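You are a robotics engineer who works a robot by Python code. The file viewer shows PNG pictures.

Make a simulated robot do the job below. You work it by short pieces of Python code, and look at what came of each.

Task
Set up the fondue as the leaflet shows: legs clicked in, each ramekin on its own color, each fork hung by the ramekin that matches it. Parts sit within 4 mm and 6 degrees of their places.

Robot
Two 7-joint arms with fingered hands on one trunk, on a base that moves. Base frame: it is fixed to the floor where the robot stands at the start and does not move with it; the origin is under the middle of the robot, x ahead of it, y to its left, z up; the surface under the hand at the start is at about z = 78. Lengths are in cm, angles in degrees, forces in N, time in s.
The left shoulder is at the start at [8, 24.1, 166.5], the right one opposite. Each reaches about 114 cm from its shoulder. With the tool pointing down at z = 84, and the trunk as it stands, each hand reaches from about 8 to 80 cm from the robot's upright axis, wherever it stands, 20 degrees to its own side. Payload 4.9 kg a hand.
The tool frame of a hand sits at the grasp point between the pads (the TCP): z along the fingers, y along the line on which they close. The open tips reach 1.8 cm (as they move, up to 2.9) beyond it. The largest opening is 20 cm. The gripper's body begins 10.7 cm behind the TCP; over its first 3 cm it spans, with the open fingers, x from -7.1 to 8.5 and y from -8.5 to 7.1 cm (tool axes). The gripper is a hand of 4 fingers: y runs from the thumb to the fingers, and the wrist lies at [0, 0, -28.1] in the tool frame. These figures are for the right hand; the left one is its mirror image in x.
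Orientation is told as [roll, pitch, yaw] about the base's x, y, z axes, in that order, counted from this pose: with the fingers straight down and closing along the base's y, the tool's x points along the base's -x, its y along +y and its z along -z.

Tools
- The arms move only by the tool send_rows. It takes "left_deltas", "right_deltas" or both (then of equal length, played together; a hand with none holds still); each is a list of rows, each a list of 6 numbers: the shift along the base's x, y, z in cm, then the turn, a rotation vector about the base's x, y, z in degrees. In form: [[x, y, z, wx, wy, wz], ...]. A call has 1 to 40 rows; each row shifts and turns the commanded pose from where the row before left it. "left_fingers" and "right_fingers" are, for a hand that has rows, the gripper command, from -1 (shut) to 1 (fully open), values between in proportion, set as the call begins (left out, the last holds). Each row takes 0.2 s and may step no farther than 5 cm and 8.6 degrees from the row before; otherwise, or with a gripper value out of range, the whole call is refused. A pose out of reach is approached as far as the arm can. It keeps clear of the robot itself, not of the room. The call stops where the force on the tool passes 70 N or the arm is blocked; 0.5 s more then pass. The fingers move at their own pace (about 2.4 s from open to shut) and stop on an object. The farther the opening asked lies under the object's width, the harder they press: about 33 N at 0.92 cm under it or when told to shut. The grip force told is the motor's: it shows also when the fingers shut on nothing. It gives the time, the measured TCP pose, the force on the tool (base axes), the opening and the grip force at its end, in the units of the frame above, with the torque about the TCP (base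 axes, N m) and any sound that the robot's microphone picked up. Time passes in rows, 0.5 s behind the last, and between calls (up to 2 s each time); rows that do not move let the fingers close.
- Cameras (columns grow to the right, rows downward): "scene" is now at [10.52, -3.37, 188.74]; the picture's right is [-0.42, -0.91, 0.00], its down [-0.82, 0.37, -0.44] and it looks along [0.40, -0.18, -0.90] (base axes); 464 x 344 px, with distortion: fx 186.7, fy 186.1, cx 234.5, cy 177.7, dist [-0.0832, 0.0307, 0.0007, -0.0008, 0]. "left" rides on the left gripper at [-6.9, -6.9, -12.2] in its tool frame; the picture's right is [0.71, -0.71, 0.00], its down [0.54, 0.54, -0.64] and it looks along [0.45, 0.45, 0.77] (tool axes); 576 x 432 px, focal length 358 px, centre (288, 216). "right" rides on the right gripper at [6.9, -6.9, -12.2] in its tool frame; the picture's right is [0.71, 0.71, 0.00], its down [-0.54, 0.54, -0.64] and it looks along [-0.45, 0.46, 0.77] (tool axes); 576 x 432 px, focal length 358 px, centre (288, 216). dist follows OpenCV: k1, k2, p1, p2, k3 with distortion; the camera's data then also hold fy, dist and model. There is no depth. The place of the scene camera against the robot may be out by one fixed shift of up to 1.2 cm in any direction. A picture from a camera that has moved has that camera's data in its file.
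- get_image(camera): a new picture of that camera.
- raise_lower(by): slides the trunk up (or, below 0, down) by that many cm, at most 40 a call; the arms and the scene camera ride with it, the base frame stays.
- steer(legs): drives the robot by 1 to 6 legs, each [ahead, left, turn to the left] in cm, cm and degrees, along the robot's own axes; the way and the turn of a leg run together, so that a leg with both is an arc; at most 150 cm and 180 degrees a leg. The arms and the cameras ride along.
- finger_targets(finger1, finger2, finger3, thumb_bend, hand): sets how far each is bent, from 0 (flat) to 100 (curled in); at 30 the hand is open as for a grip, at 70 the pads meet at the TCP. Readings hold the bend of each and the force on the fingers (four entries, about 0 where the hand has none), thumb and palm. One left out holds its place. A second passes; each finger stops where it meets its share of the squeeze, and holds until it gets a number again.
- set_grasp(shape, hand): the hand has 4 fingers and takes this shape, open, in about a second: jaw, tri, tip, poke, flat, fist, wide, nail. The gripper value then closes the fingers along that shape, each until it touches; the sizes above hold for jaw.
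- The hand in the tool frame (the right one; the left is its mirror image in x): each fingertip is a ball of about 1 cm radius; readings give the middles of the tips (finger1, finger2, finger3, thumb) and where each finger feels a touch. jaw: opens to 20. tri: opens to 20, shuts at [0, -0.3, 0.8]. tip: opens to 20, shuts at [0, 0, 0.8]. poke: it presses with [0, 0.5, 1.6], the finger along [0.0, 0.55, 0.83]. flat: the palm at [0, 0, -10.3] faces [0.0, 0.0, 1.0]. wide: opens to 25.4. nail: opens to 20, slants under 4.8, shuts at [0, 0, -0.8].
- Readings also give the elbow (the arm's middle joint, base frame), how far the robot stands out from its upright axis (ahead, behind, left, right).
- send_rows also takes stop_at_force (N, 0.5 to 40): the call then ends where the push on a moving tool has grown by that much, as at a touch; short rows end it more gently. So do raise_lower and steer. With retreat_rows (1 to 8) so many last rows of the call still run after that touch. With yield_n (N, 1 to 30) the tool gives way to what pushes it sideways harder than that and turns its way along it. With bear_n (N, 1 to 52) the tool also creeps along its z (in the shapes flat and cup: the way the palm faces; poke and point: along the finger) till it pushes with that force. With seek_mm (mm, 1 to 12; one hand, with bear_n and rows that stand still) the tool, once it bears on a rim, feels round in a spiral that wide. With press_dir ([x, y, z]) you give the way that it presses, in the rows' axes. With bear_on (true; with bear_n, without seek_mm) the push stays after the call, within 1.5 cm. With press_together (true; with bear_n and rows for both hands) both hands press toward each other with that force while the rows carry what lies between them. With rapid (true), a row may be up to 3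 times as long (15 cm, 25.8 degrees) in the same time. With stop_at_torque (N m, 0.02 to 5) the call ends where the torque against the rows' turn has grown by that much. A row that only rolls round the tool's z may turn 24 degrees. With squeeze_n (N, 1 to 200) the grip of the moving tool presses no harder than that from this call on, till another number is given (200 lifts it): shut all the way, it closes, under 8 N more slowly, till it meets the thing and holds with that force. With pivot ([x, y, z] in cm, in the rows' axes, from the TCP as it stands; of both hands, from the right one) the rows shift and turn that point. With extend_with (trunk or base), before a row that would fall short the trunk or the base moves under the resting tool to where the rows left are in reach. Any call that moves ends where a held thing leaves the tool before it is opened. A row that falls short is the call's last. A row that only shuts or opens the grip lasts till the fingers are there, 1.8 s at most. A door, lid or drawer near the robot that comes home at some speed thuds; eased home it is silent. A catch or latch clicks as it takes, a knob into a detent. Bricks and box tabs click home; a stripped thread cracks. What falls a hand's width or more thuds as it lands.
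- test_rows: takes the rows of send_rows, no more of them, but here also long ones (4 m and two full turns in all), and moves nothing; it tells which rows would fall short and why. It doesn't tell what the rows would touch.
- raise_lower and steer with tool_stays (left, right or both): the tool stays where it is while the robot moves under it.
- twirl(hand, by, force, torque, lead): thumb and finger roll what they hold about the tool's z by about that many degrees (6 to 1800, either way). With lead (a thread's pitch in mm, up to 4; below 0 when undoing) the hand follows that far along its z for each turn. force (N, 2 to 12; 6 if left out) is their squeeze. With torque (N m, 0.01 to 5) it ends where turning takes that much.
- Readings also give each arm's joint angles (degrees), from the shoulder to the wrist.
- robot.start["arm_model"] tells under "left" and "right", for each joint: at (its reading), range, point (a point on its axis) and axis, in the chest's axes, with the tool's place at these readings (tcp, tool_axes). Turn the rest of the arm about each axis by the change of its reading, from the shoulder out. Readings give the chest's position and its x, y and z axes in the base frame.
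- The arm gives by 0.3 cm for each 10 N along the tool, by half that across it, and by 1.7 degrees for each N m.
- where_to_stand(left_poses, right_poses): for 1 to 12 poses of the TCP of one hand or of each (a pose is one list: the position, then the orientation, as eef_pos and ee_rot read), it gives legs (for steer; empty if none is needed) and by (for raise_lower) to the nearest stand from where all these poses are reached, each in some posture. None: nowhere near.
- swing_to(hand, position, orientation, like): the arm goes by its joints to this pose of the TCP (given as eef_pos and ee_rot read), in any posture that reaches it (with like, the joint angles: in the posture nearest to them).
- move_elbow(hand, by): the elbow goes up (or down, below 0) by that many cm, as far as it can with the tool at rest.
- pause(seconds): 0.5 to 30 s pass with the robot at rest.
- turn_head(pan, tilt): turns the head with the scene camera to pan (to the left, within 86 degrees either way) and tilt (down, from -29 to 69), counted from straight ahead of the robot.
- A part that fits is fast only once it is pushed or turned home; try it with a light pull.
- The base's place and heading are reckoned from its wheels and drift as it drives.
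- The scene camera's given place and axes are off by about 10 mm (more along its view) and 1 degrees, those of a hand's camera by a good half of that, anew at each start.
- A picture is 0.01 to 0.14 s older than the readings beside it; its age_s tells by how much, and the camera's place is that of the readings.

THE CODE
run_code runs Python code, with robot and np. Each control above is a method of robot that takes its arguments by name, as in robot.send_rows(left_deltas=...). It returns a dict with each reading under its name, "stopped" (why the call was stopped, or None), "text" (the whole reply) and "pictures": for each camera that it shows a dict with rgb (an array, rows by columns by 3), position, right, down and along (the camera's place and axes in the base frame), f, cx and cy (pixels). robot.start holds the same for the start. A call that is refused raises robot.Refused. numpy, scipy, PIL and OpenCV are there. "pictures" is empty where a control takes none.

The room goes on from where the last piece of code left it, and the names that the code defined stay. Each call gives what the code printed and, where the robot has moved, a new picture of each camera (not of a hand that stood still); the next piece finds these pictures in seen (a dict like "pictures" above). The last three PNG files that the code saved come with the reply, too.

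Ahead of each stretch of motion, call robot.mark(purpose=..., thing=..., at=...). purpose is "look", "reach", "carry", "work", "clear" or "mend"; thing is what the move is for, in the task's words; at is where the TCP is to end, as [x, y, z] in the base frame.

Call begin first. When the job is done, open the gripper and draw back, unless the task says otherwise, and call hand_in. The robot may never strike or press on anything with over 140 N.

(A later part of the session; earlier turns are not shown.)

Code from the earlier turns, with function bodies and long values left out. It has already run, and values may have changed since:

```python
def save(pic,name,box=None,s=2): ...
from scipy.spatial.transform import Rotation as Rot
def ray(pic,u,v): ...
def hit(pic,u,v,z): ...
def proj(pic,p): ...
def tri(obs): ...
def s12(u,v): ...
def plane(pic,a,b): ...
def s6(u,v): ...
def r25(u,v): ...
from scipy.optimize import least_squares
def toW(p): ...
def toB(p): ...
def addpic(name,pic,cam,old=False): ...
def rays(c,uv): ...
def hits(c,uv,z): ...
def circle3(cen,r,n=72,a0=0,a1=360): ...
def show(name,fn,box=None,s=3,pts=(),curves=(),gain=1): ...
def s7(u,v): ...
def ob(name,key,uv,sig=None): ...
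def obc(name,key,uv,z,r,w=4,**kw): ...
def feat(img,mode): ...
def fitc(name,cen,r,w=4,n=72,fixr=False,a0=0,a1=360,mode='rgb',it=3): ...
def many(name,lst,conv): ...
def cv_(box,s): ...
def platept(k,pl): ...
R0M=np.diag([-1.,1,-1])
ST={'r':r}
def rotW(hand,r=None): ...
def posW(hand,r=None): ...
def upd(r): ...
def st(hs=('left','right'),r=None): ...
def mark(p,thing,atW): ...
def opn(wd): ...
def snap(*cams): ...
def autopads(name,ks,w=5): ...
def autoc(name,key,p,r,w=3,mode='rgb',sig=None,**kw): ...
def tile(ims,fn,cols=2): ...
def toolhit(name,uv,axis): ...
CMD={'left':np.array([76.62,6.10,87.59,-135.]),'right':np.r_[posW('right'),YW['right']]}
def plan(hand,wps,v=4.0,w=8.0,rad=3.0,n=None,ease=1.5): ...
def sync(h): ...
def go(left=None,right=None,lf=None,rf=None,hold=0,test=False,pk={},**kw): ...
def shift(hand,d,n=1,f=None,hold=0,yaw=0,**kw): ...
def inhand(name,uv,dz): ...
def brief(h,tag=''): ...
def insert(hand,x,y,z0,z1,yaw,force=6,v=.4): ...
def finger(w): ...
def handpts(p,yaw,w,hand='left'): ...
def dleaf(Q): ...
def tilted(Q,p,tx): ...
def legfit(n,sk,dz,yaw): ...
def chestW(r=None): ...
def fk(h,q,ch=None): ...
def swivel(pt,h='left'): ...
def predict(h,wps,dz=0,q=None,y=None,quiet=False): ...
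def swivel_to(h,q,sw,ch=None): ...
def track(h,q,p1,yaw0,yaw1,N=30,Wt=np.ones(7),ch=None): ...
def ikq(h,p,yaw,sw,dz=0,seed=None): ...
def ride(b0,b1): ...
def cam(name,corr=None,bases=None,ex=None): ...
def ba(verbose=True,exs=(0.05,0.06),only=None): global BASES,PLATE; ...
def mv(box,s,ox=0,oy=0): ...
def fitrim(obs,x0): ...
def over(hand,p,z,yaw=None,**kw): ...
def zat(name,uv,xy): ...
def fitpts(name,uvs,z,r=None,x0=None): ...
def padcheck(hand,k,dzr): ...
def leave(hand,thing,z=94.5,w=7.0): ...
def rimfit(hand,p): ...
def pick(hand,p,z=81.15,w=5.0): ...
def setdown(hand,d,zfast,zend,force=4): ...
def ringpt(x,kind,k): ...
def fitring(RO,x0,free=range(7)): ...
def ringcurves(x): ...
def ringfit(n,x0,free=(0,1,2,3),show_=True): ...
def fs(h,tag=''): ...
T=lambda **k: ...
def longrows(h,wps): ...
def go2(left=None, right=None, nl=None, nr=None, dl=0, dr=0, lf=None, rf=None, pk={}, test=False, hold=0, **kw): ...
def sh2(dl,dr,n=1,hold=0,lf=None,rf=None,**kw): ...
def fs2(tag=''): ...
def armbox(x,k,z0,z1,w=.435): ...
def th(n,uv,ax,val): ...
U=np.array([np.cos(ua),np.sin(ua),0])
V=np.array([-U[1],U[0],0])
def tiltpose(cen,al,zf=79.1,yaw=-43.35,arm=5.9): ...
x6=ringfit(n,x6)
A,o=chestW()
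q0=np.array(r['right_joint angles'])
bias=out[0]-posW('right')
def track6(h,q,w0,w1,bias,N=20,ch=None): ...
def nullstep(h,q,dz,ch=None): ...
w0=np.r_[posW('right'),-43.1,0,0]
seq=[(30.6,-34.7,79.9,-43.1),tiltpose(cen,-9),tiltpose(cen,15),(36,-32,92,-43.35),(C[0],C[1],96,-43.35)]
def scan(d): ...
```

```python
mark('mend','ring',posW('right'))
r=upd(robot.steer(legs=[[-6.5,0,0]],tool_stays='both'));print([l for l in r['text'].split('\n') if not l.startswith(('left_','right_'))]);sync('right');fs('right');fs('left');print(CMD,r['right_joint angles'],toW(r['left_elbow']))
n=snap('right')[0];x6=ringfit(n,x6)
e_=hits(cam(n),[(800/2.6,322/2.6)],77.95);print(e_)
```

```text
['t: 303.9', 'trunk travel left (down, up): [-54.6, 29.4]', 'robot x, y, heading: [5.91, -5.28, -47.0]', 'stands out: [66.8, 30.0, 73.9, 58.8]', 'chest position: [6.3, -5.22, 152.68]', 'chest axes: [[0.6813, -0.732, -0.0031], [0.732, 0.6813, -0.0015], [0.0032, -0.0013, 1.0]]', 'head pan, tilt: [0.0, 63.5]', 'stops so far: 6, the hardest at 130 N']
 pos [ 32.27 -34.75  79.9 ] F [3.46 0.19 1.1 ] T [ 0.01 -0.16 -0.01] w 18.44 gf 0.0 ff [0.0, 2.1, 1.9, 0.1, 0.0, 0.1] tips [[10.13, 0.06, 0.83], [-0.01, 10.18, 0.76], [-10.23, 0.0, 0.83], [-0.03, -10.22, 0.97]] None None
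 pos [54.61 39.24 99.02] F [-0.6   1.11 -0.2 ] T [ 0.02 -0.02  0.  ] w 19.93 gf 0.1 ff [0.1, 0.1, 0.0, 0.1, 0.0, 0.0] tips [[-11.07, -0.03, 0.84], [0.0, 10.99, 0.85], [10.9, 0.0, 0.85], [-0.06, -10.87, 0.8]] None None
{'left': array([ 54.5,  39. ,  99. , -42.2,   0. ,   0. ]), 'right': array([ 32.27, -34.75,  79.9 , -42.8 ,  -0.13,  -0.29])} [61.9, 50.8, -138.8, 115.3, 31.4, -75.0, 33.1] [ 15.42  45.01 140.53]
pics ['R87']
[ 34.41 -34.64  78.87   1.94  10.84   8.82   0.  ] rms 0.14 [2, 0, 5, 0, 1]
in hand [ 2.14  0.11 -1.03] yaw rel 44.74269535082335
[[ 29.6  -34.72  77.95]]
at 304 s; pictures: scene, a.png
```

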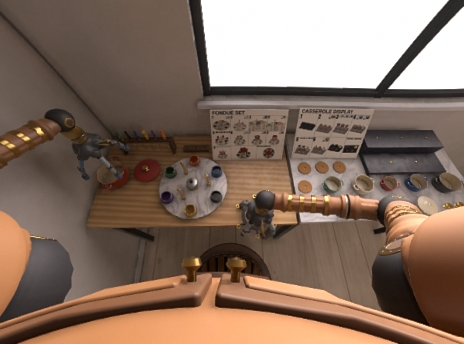

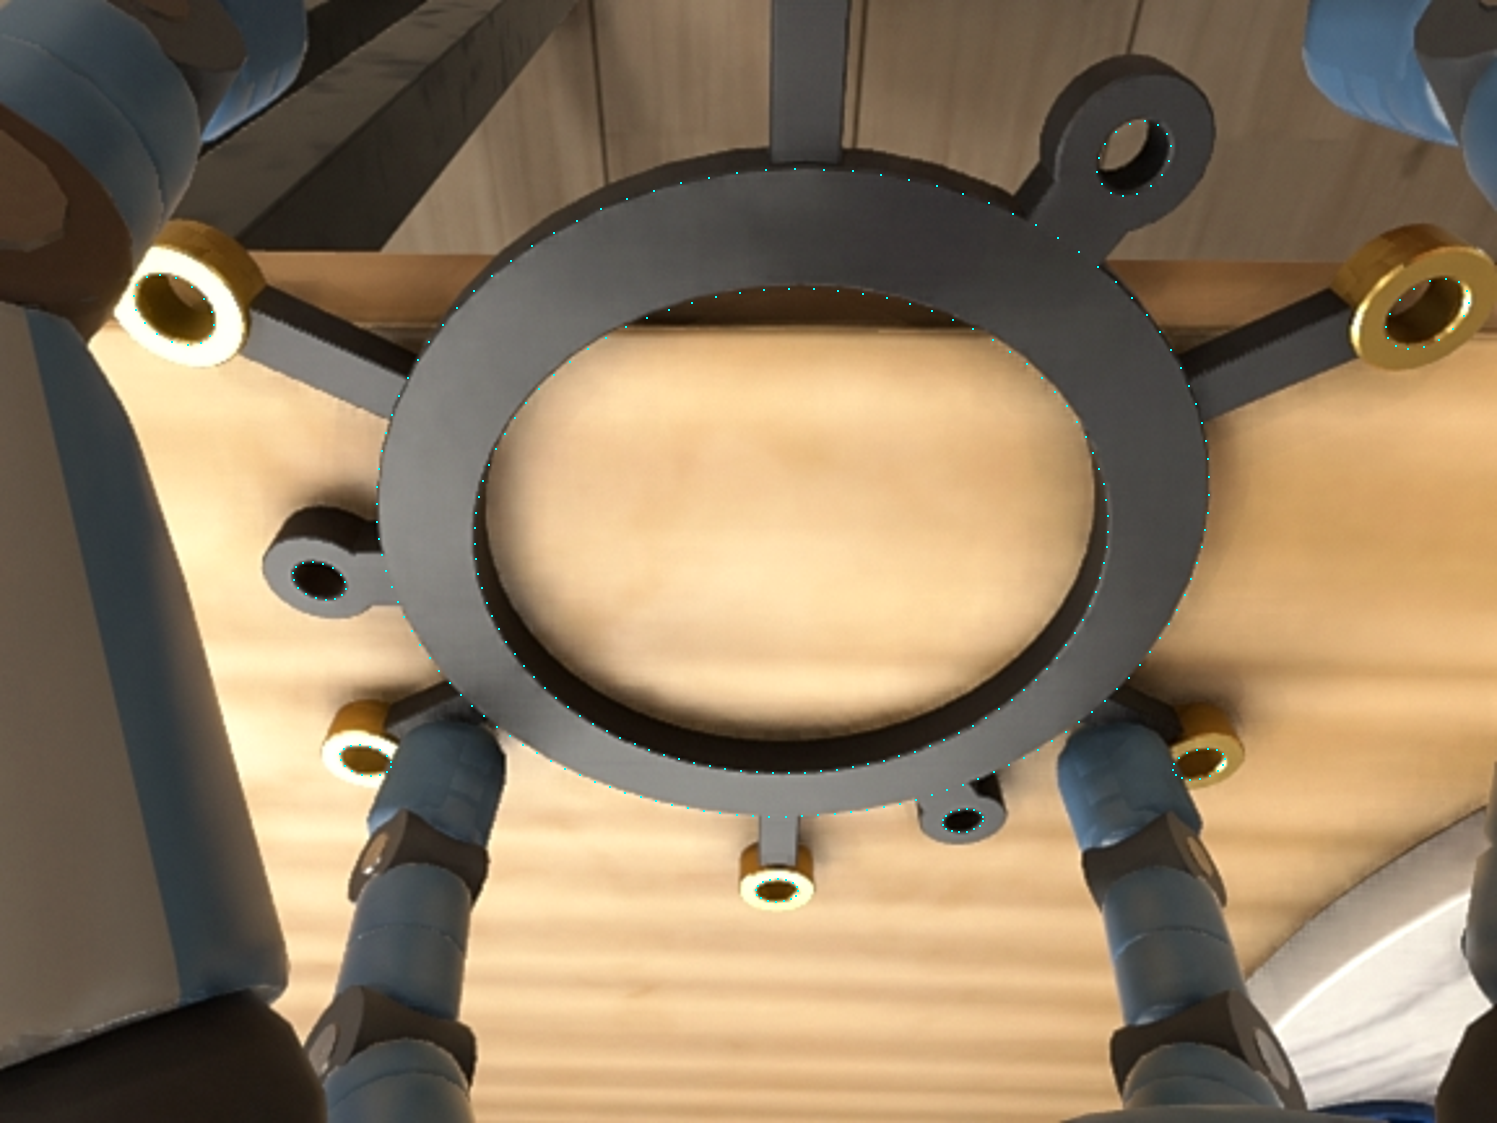

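```python
mark('work','ring',posW('right')-1.2*U)
r=shift('right',-1.2*U,3,hold=2,stop_at_force=14);fs('right','pushed');print(r.get('right_touch'),[l for l in r['text'].split('\n') if 'reach' in l])
n=snap('right')[0];x6[0]=posW('right')[0]+2.1;x6=ringfit(n,x6);x6=ringfit(n,x6)
edge=[[29.6-0.029*(y+34.7),y,77.95] for y in np.linspace(-50,-18,100)]
show(n,'a.png',None,2.4,curves=ringcurves(x6)+[edge]);print('depth',x6[0]-29.6)
```

```text
pushed pos [ 31.47 -34.86  80.01] F [3.49 0.29 1.87] T [ 0.02 -0.24  0.  ] w 18.44 gf 0.1 ff [0.0, 2.3, 2.0, 0.0, 0.0, 0.0] tips [[10.13, 0.06, 0.83], [-0.01, 10.18, 0.76], [-10.11, -0.01, 0.77], [-0.03, -10.22, 0.97]] None None
[None, [0.4, 10.42, 1.51], [-10.42, -0.34, 1.55], None] []
pics ['R88']
[ 33.26 -34.7   78.75   1.79  10.84   8.82   0.  ] rms 0.14 [2, 0, 5, 0, 1]
in hand [ 1.79  0.15 -1.26] yaw rel 44.786986957970846
[ 33.26 -34.69  78.76   1.69  10.84   8.82   0.  ] rms 0.09 [2, 0, 5, 0]
in hand [ 1.79  0.17 -1.25] yaw rel 44.689646877109936
depth 3.657476843814571
at 305 s; pictures: scene, right, a.png
```

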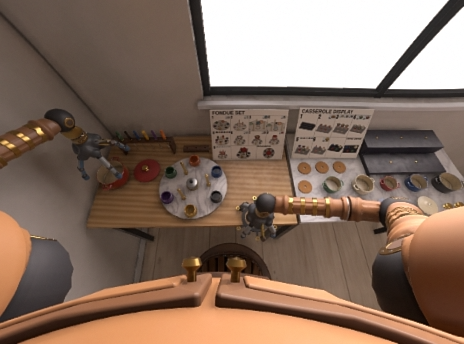

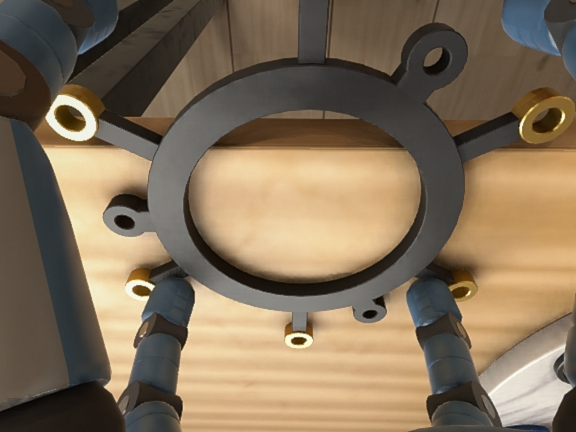

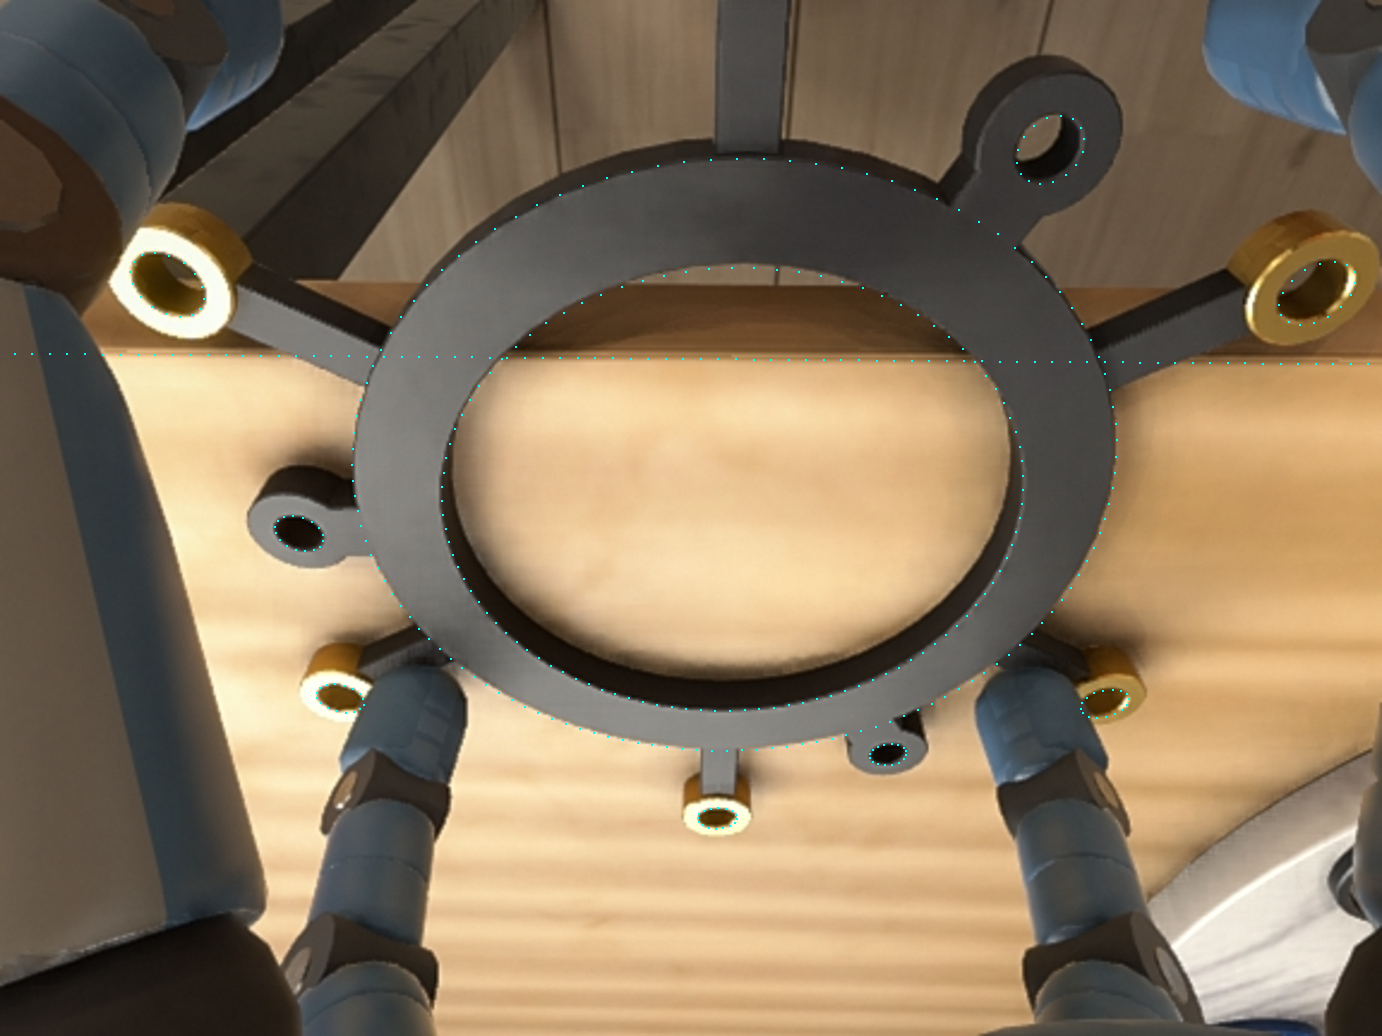

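```python
cen=np.array([33.35,-34.68])+[.1,.03]
mark('reach','ring',tiltpose(cen,-10,79.12,-43.3))
go(right=[(cen[0]-.6,cen[1],79.95,-43.2),tiltpose(cen,-10,79.12,-43.3)],test=True)
r=go(right=[(cen[0]-.6,cen[1],79.95,-43.2),tiltpose(cen,-10,79.12,-43.3)],pk=dict(v=1.0,w=3,rad=.5),hold=2,stop_at_force=10);fs('right','tilted');print(r['right_joint angles'],r.get('right_touch'))
def tipsW(h):
    M=rotW(h)@R0M;return posW(h)+np.array(ST['r'][h+'_fingertips'])@M.T
print(tipsW('right'))
n=snap('right')[0];x6=ringfit(n,x6)
```

```text
4 every row is in reach
tilted pos [ 33.55 -34.59  78.82] F [-0.05 -0.45 -0.32] T [-0.01 -0.01 -0.02] w 18.36 gf 0.1 ff [0.1, 0.0, 0.1, 0.0, 0.1, 0.0] tips [[10.13, 0.06, 0.83], [-0.01, 10.18, 0.76], [-10.11, -0.01, 0.77], [-0.03, -10.22, 0.97]] None None
[64.0, 49.9, -143.9, 116.0, 17.7, -72.6, 38.9] None
[[ 26.46 -27.59  76.83]
 [ 40.56 -27.19  79.3 ]
 [ 40.93 -41.53  79.24]
 [ 26.83 -42.04  76.63]]
pics ['R89']
[ 33.24 -34.77  78.87   1.68  10.84   8.82   0.  ] rms 0.15 [2, 0, 5, 0, 1]
in hand [-0.31 -0.18  0.05] yaw rel 45.381995385788606
at 308 s; pictures: scene, right, a.png
```

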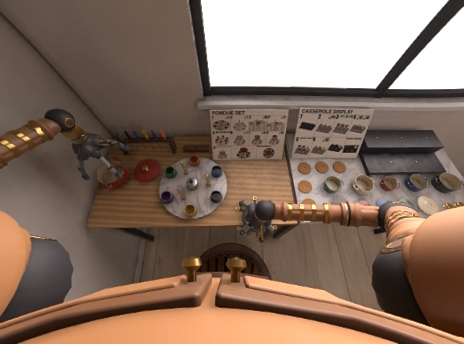

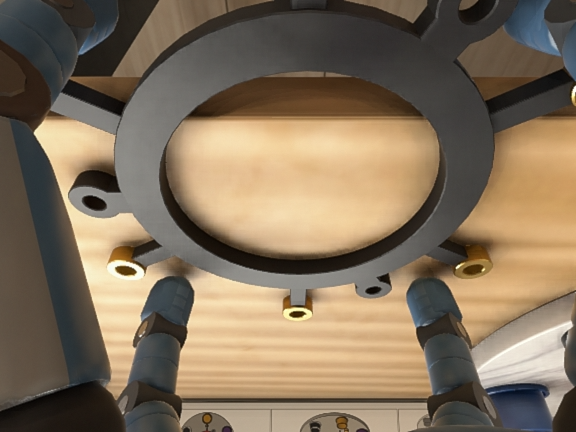

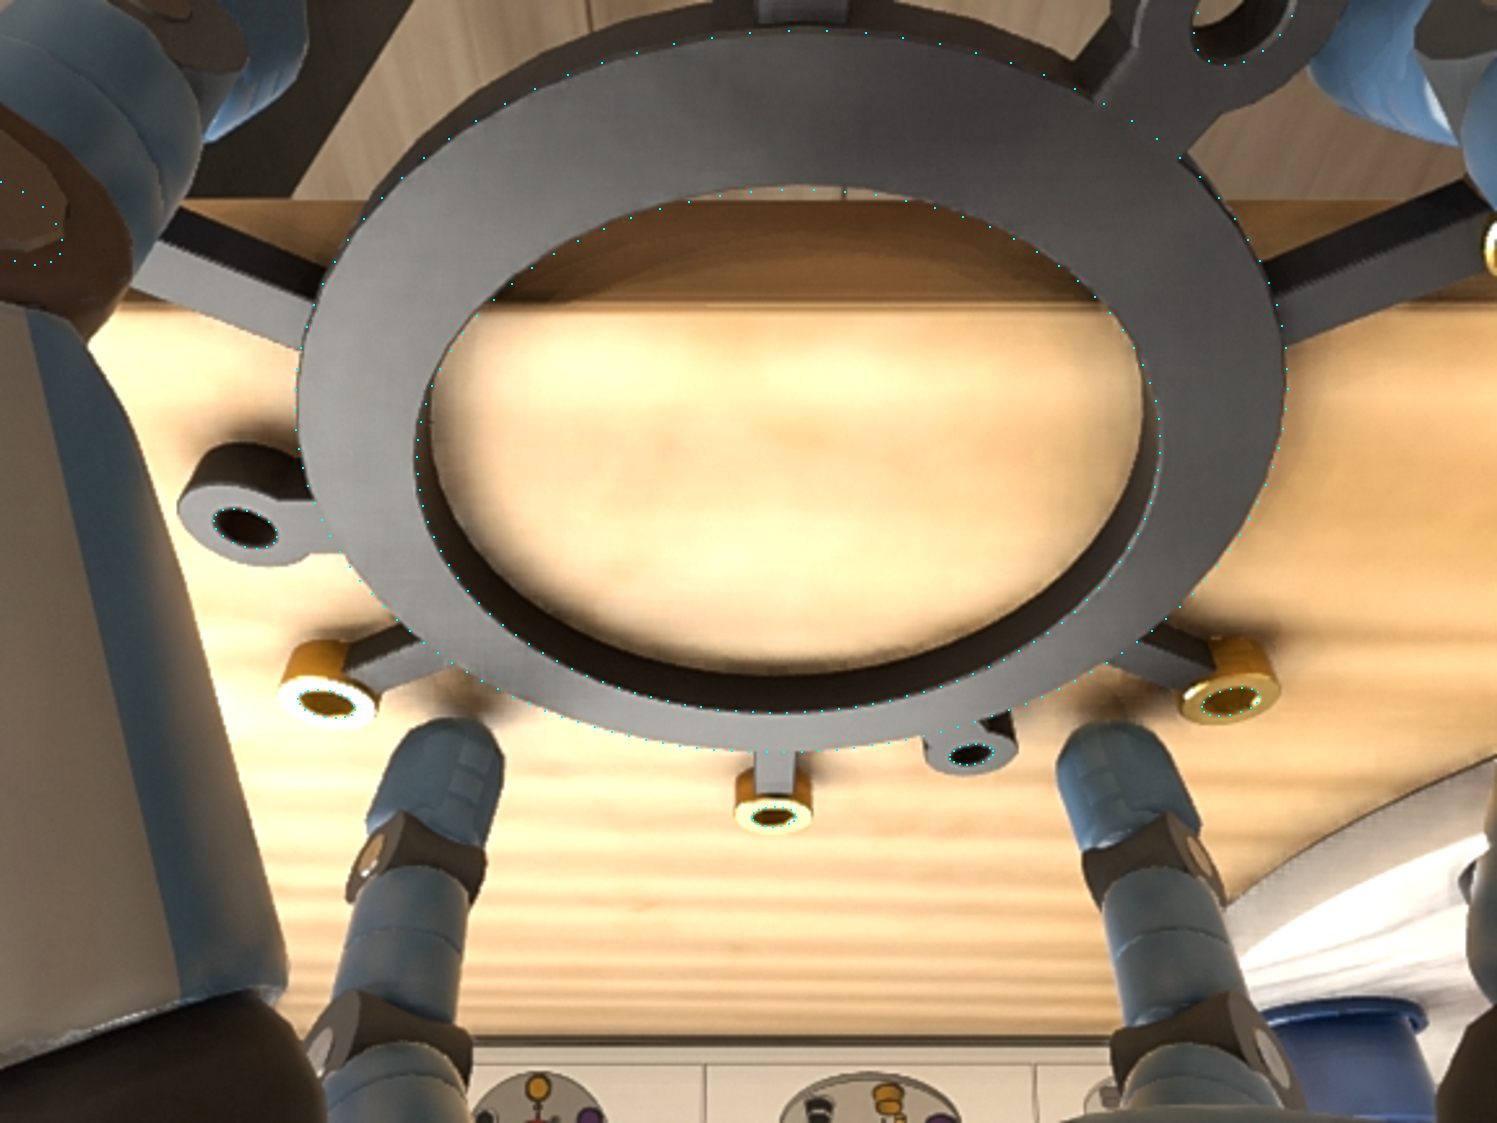

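```python
r=shift('right',[-.2,-.15,.15],1,f=opn(13.6),hold=5,squeeze_n=7);fs('right','closed');print(r['right_bend'],r.get('right_touch'));print(tipsW('right'))
n=snap('right')[0];x6=ringfit(n,x6)
```

```text
closed pos [ 33.43 -34.8   78.89] F [ 0.72  0.73 -0.26] T [-0.02 -0.1   0.  ] w 14.16 gf 6.9 ff [6.7, 5.7, 6.2, 0.0, 2.4, 0.1] tips [[8.04, -0.12, 0.81], [-0.05, 8.03, 0.76], [-8.02, -0.12, 0.85], [-0.06, -8.28, 0.83]] None None
[42.0, 42.0, 42.0, 41.0] [[7.56, 0.0, -0.02], [0.12, 7.23, 0.86], [-7.35, -0.18, 0.85], [-0.02, -7.49, -0.04]]
[[ 27.74 -29.35  77.08]
 [ 39.03 -29.    79.15]
 [ 39.23 -40.4   79.03]
 [ 28.01 -40.84  77.05]]
pics ['R90']
[ 33.24 -34.7   78.93   1.81  10.84   8.82   0.  ] rms 0.22 [2, 0, 5, 0, 1]
in hand [-0.19  0.1   0.04] yaw rel 45.70840873026831
at 309 s; pictures: scene, right, a.png
```

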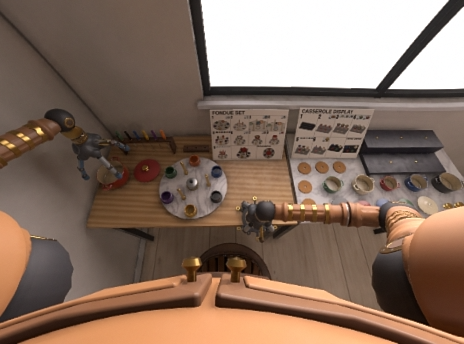

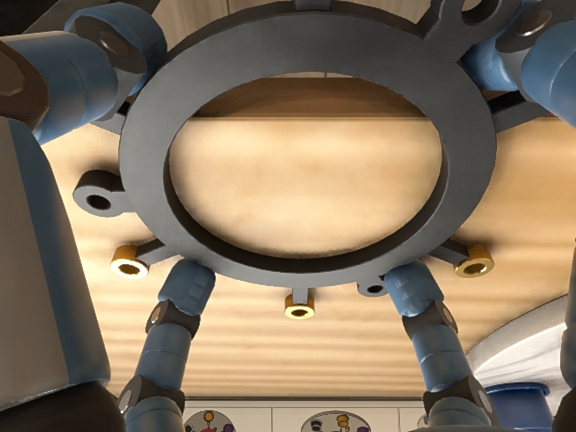

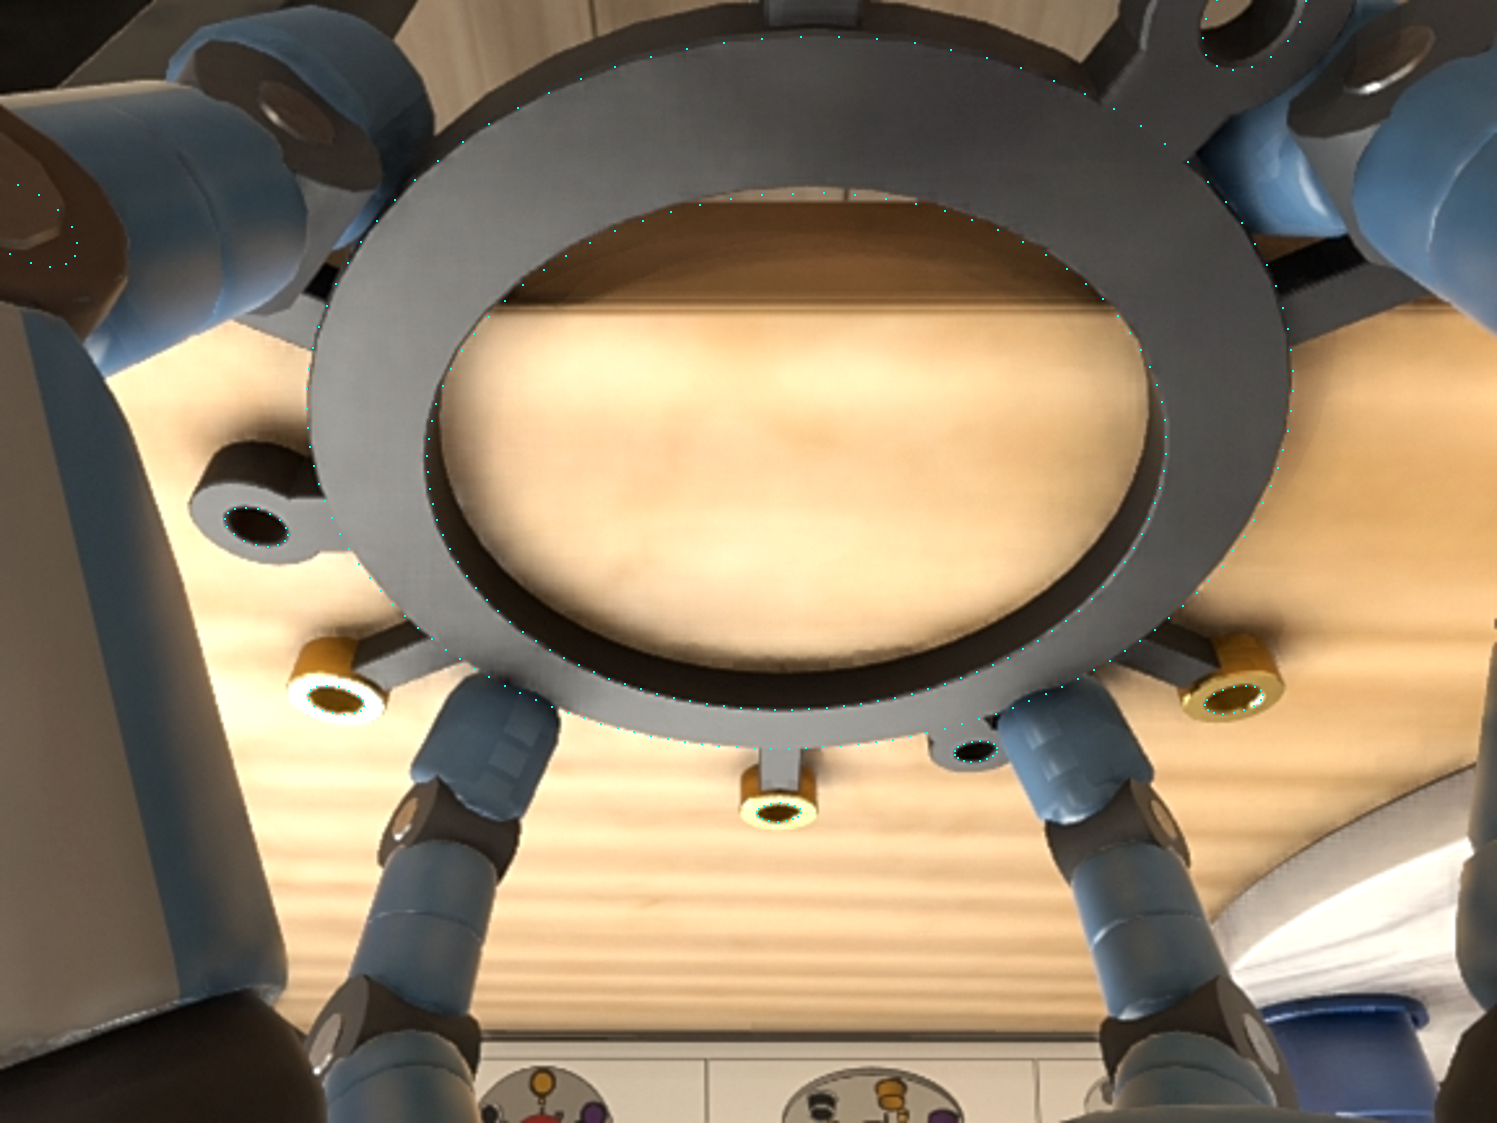

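```python
c0=CMD['right'].copy()
def tiltfrom(c0,al,dz=0,arm=5.65):
    R0=Rot.from_rotvec([c0[4],c0[5],0],degrees=True).as_matrix();R1=Rot.from_rotvec(V*al,degrees=True).as_matrix();a=U*arm-np.array([0,0,.8])
    p=c0[:3]+R0@a-R1@a;return (p[0],p[1],p[2]+dz,c0[3],V[0]*al,V[1]*al)
mark('carry','ring',tiltfrom(c0,14))
r=go(right=[tiltfrom(c0,-3),tiltfrom(c0,4)],pk=dict(v=1,w=2.5,rad=.2),hold=2,stop_at_force=25);fs('right','tip4');print(r['right_bend'],r.get('right_touch'));print(tipsW('right'))
n=snap('right')[0];show(n,'a.png',None,2.4)
```

```text
tip4 pos [ 33.55 -34.99  80.59] F [-1.06 -0.33 -2.03] T [-0.07 -0.55 -0.03] w 14.19 gf 7.4 ff [8.7, 5.4, 6.4, 0.1, 3.2, 0.0] tips [[8.04, -0.12, 0.81], [0.03, 7.88, 0.75], [-8.02, -0.12, 0.85], [-0.02, -8.42, 0.88]] None None
[42.0, 42.0, 42.0, 42.0] [[7.63, -0.08, 0.09], [0.02, 7.13, 0.8], [-7.37, -0.21, 0.79], [-0.05, -7.58, 0.88]]
[[ 27.59 -29.56  80.05]
 [ 38.89 -29.24  79.55]
 [ 39.25 -40.59  79.48]
 [ 27.75 -41.13  80.02]]
pics ['R91']
at 311 s; pictures: scene, right, a.png
```

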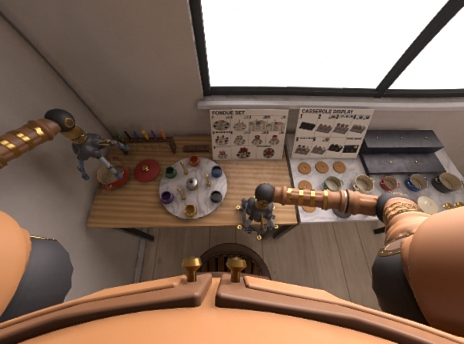

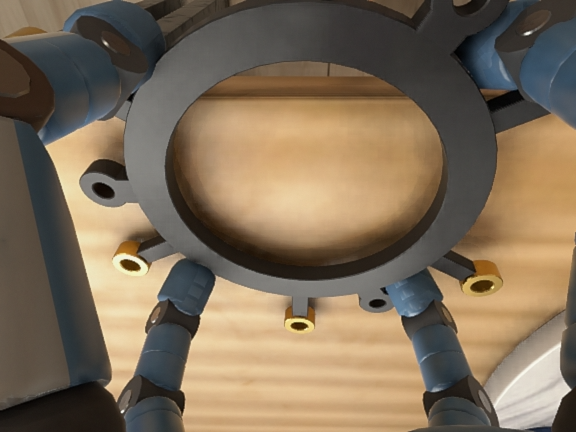

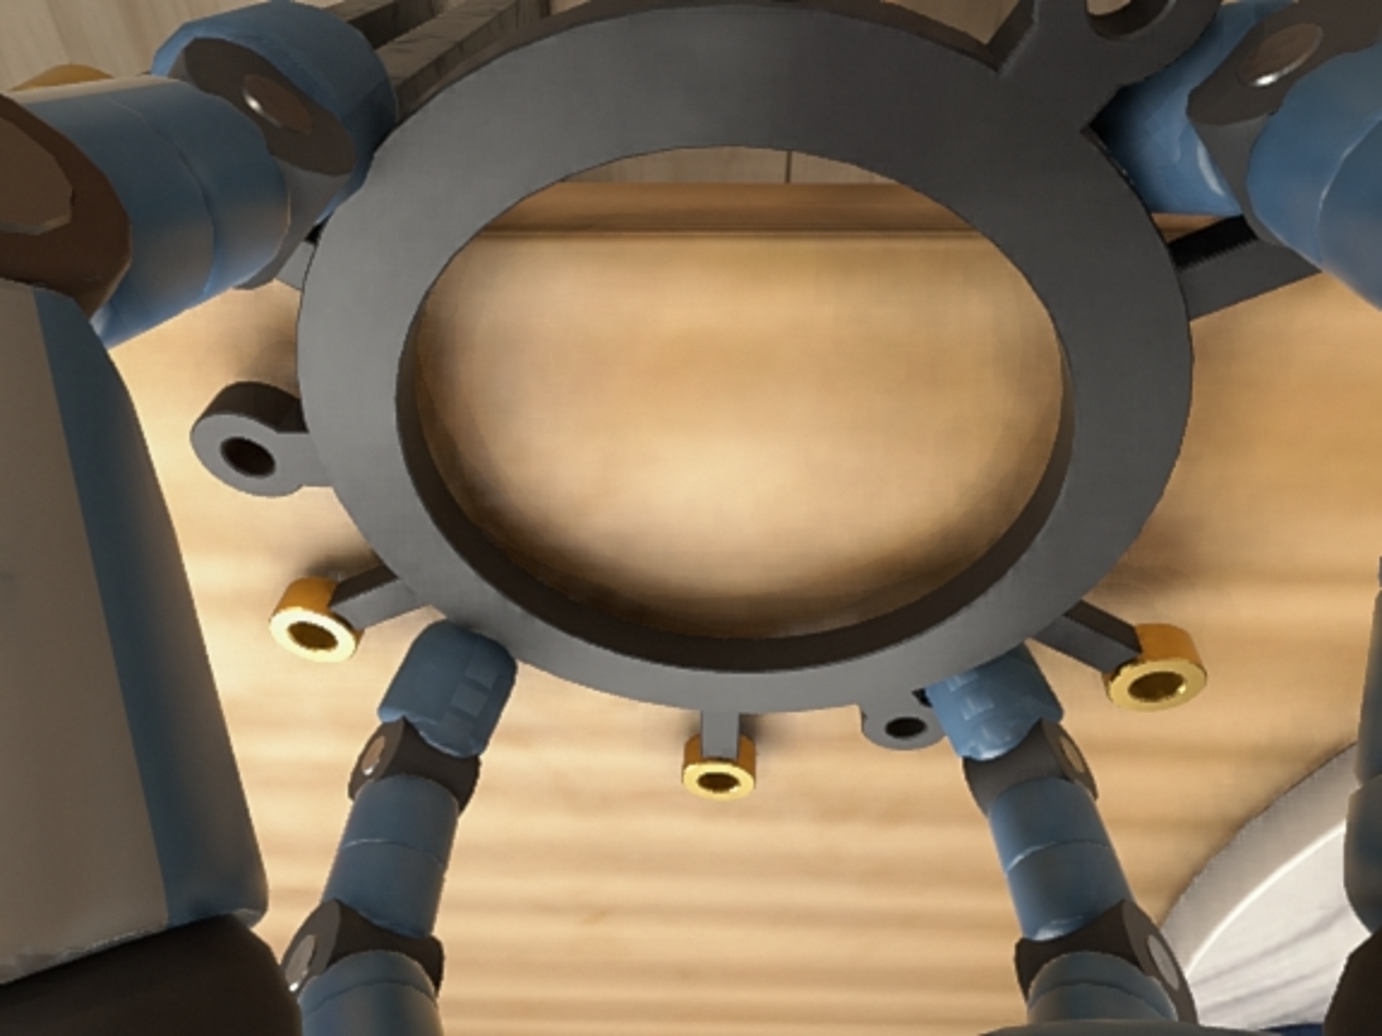

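```python
def rpose(y):  # y: centre(3) of top face, theta, tx, ty
    return y[:3],(Rot.from_rotvec([y[4],y[5],0],degrees=True)*Rot.from_euler('z',y[3],degrees=True)).as_matrix()
def rloc(kind,k):
    a=np.radians(60*k if kind=='e' else 30+120*k);rr=10.84 if kind=='e' else 8.82;return np.array([rr*np.cos(a),rr*np.sin(a),0])
def rcurves(y):
    p,M=rpose(y);L=[circle3([0,0,0],7.5,120),circle3([0,0,0],5.8,100)]+[circle3(rloc('e',k),.55,16) for k in range(6)]+[circle3(rloc('l',k),.47,16) for k in range(3)]
    return [p+np.array(c)@M.T for c in L]
def edgepts(n,P,Pn,w=4):
    from scipy.ndimage import map_coordinates,gaussian_filter
    c=cam(n);im=gaussian_filter(c['rgb'].astype(float),(.6,.6,0));uv=proj(c,P);nv=proj(c,Pn)-uv;nv/=np.linalg.norm(nv,axis=1)[:,None];out=[]
    t=np.arange(-w,w+.01,.25)
    for a,b in zip(uv,nv):
        S=np.stack([map_coordinates(im[...,k],[a[1]+t*b[1],a[0]+t*b[0]],order=1) for k in range(3)],1);g=np.linalg.norm(np.gradient(S,axis=0),axis=1);out.append((a+t[g.argmax()]*b,b,g.max()))
    return out
def fit6(n,y0,holes,arcs=((5.8,120,240),(7.5,-30,25),(7.5,250,262)),it=3):
    y=np.array(y0,float);c=cam(n)
    def base(y):
        p,M=rpose(y);return np.concatenate([proj(c,p+M@rloc(k,i))[0]-uv for k,i,uv in holes])
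    y=least_squares(lambda y:np.r_[base(y),(y-y0)*.01],y,loss='soft_l1').x
    for _ in range(it):
        p,M=rpose(y);E=[];Ls=[]
        for rr,a0,a1 in arcs:
            a=np.radians(np.arange(a0,a1,4));L=np.c_[rr*np.cos(a),rr*np.sin(a),0*a];E+=edgepts(n,p+L@M.T,p+(L*1.01)@M.T);Ls.append(L)
        Ls=np.vstack(Ls);UV=np.array([e[0] for e in E]);NV=np.array([e[1] for e in E])
        def f(y):
            p,M=rpose(y);return np.r_[base(y),.5*((proj(c,p+Ls@M.T)-UV)*NV).sum(1)]
        s=least_squares(f,y,loss='soft_l1',f_scale=.4);y=s.x
    print('ring',y,'rms',np.sqrt((s.fun**2).mean()).round(2));return y
def inhand(y,h='right'):
    p,M=rpose(y);T=(tipsW(h)-p)@M
    print('tips: radius',np.hypot(T[:,0],T[:,1]),'height over ring top',T[:,2],'angle',np.degrees(np.arctan2(T[:,1],T[:,0])))
    print('eye bottoms z',np.array([(p+M@(rloc('e',k)*1.09-[0,0,.83]))[2] for k in range(6)]))
H=[('l',2,np.array((249,457))/2.4-.5),('e',5,np.array((313,634))/2.4-.5),('e',0,np.array((718,780))/2.4-.5),('l',0,np.array((906,727))/2.4-.5),('e',1,np.array((1155,686))/2.4-.5)]
y=fit6('R91',np.array([33.4,-34.9,80.3,1.7,3,8]),H);inhand(y)
show('R91','a.png',None,2.4,curves=rcurves(y));print(rotW('right'))
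```

```text
ring [ 33.25 -35.04  80.42   1.83   4.25   7.44] rms 0.34
tips: radius [7.74 8.11 8.22 8.19] height over ring top [-1.5  -0.56  0.26 -0.66] angle [ 133.87   43.2   -44.53 -133.39]
eye bottoms z [78.1  79.65 81.15 81.1  79.55 78.05]
[[ 0.73  0.69  0.05]
 [-0.69  0.73  0.  ]
 [-0.03 -0.04  1.  ]]
at 311 s; pictures: a.png
```

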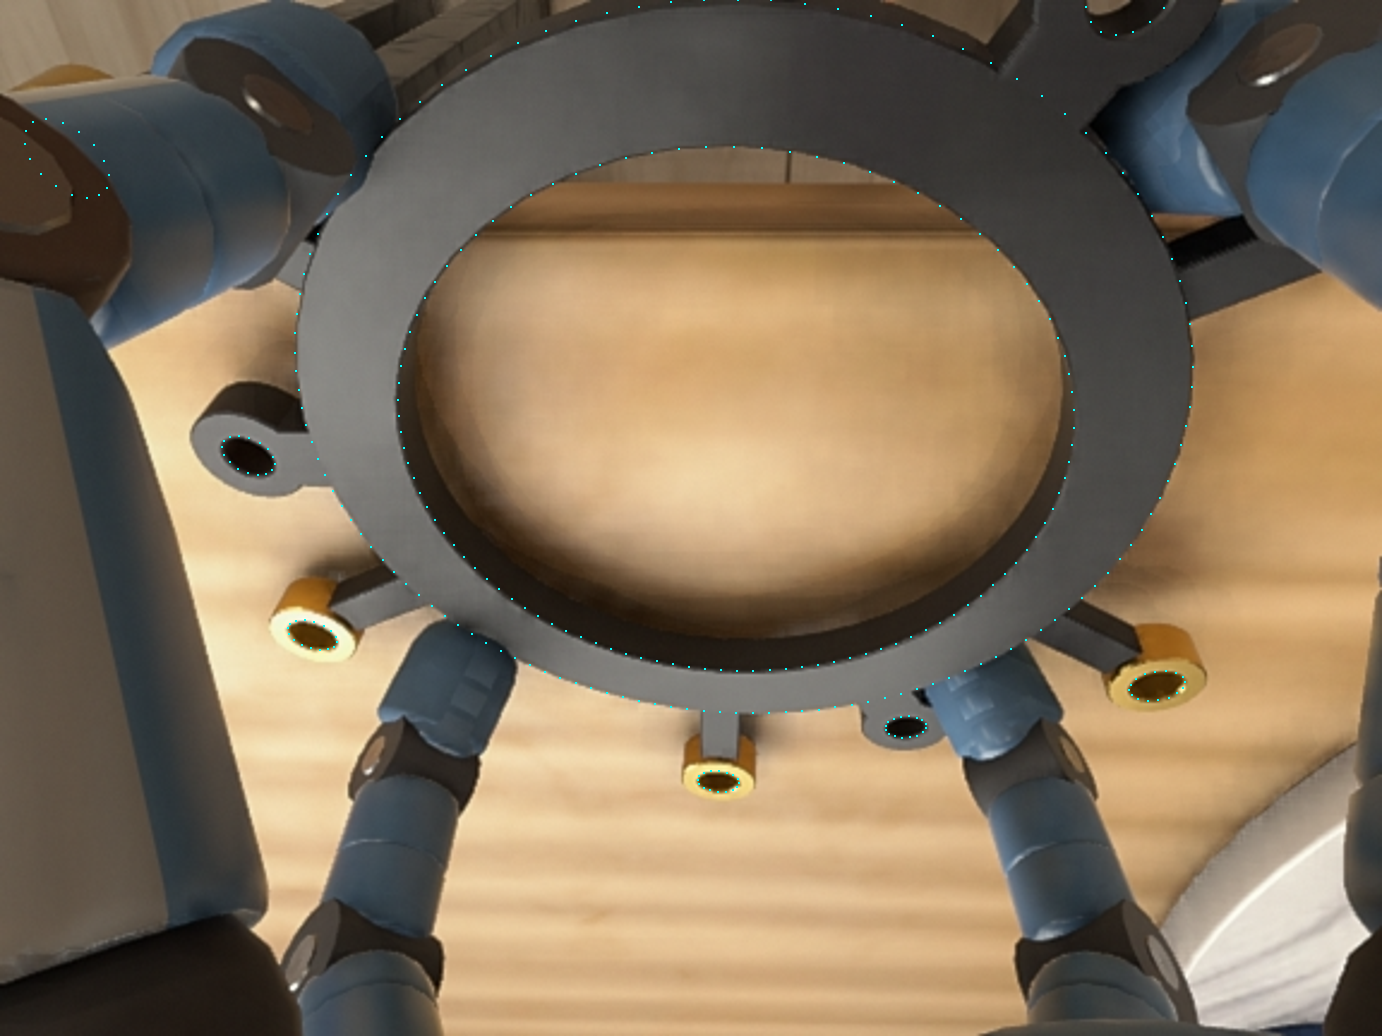

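```python
def Rw(w): return (Rot.from_rotvec([w[4],w[5],0],degrees=True)*Rot.from_euler('z',w[3],degrees=True)).as_matrix()
c1=CMD['right'].copy();t3=np.array([-8.02,-.12,.85]);p3=c1[:3]+Rw(c1)@R0M@t3;print(c1,p3)
w=np.array([0,0,0,c1[3],7.8,14.5]);w[:3]=np.r_[p3[:2],78.95]-Rw(w)@R0M@t3;print(w)
go(right=[w],test=True)
r=go(right=[w],pk=dict(v=1,w=2.5),hold=2,stop_at_force=25);fs('right','tip16');print(r['right_bend'],r.get('right_touch'));print(tipsW('right'))
n=snap('right')[0]
def fitauto(n,y0,kinds=(('l',2),('e',5),('e',0),('l',0),('e',1)),**kw):
    p,M=rpose(y0);c=cam(n);H=[]
    for k,i in kinds:
        H.append((k,i,proj(c,p+M@rloc(k,i))[0]))
    return H
show(n,'a.png',None,2.4)
```

```text
[ 33.32 -34.8   80.42 -43.3   -0.12   4.  ] [ 39.   -40.39  79.18]
[ 33.74 -35.06  81.95 -43.3    7.8   14.5 ]
4 every row is in reach
tip16 pos [ 33.82 -35.11  82.14] F [ 1.04  0.09 -0.66] T [-0.38 -0.57  0.11] w 14.27 gf 6.9 ff [9.1, 5.5, 6.9, 0.0, 3.0, 0.0] tips [[8.04, -0.12, 0.81], [0.03, 7.88, 0.75], [-8.02, -0.12, 0.85], [-0.02, -8.42, 0.88]] None None
[42.0, 42.0, 42.0, 42.0] [[7.51, -0.13, 0.25], [0.0, 7.18, 0.82], [-7.26, -0.12, 0.72], [-0.08, -7.56, 0.66]]
[[ 27.92 -29.74  83.44]
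 [ 38.94 -29.2   80.87]
 [ 39.15 -40.44  79.27]
 [ 27.95 -41.2   81.88]]
pics ['R92']
at 314 s; pictures: scene, right, a.png
```

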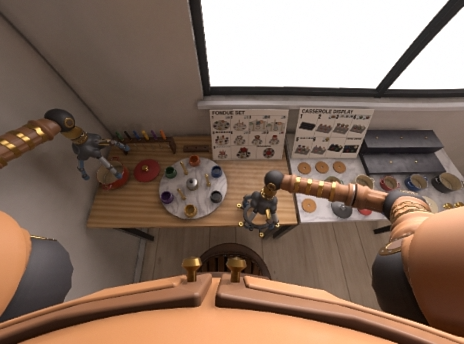

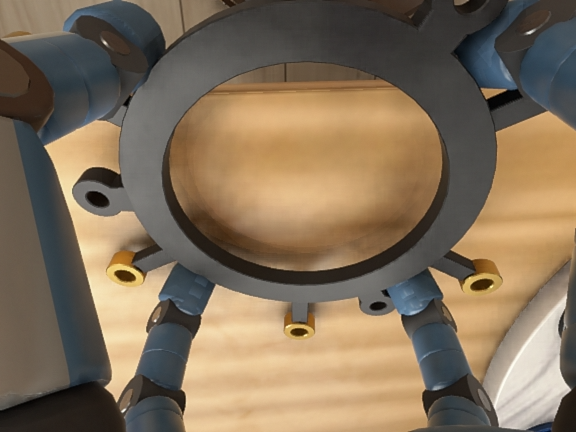

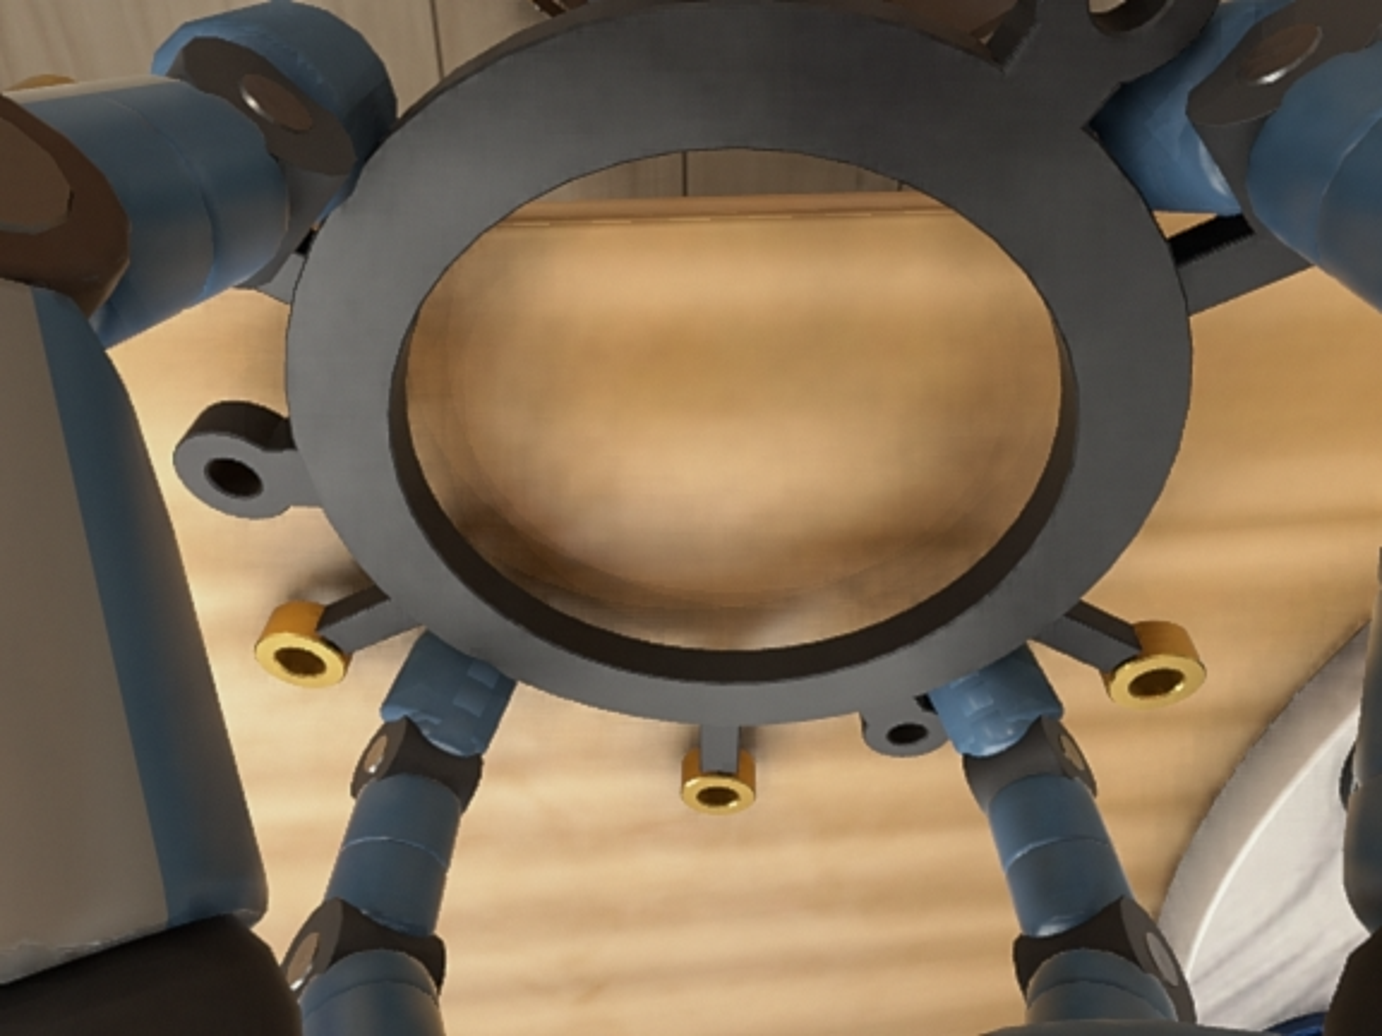

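```python
H=[('l',2,np.array((234,476))/2.4-.5),('e',5,np.array((300,660))/2.4-.5),('e',0,np.array((716,795))/2.4-.5),('l',0,np.array((908,733))/2.4-.5),('e',1,np.array((1155,682))/2.4-.5)]
y=fit6('R92',np.array([33.6,-35.1,82,1.8,8,15]),H);inhand(y)
def relpose(y,h='right'):
    p,M=rpose(y);Mh=rotW(h);return Mh.T@(p-posW(h)),Rot.from_matrix(Mh.T@M)
rp,rR=relpose(y);print(rp,rR.as_euler('zxy',degrees=True))
show('R92','a.png',None,2.4,curves=rcurves(y))
```

```text
ring [ 33.52 -35.26  82.36   1.96   8.98  17.07] rms 0.36
tips: radius [7.79 8.23 8.24 8.07] height over ring top [-1.47 -0.76 -0.48 -1.17] angle [ 133.28   43.63  -43.46 -133.16]
eye bottoms z [78.19 81.56 84.95 84.97 81.6  78.21]
[-0.17 -0.33  0.16] [44.98 -0.99  3.7 ]
at 314 s; pictures: a.png
```

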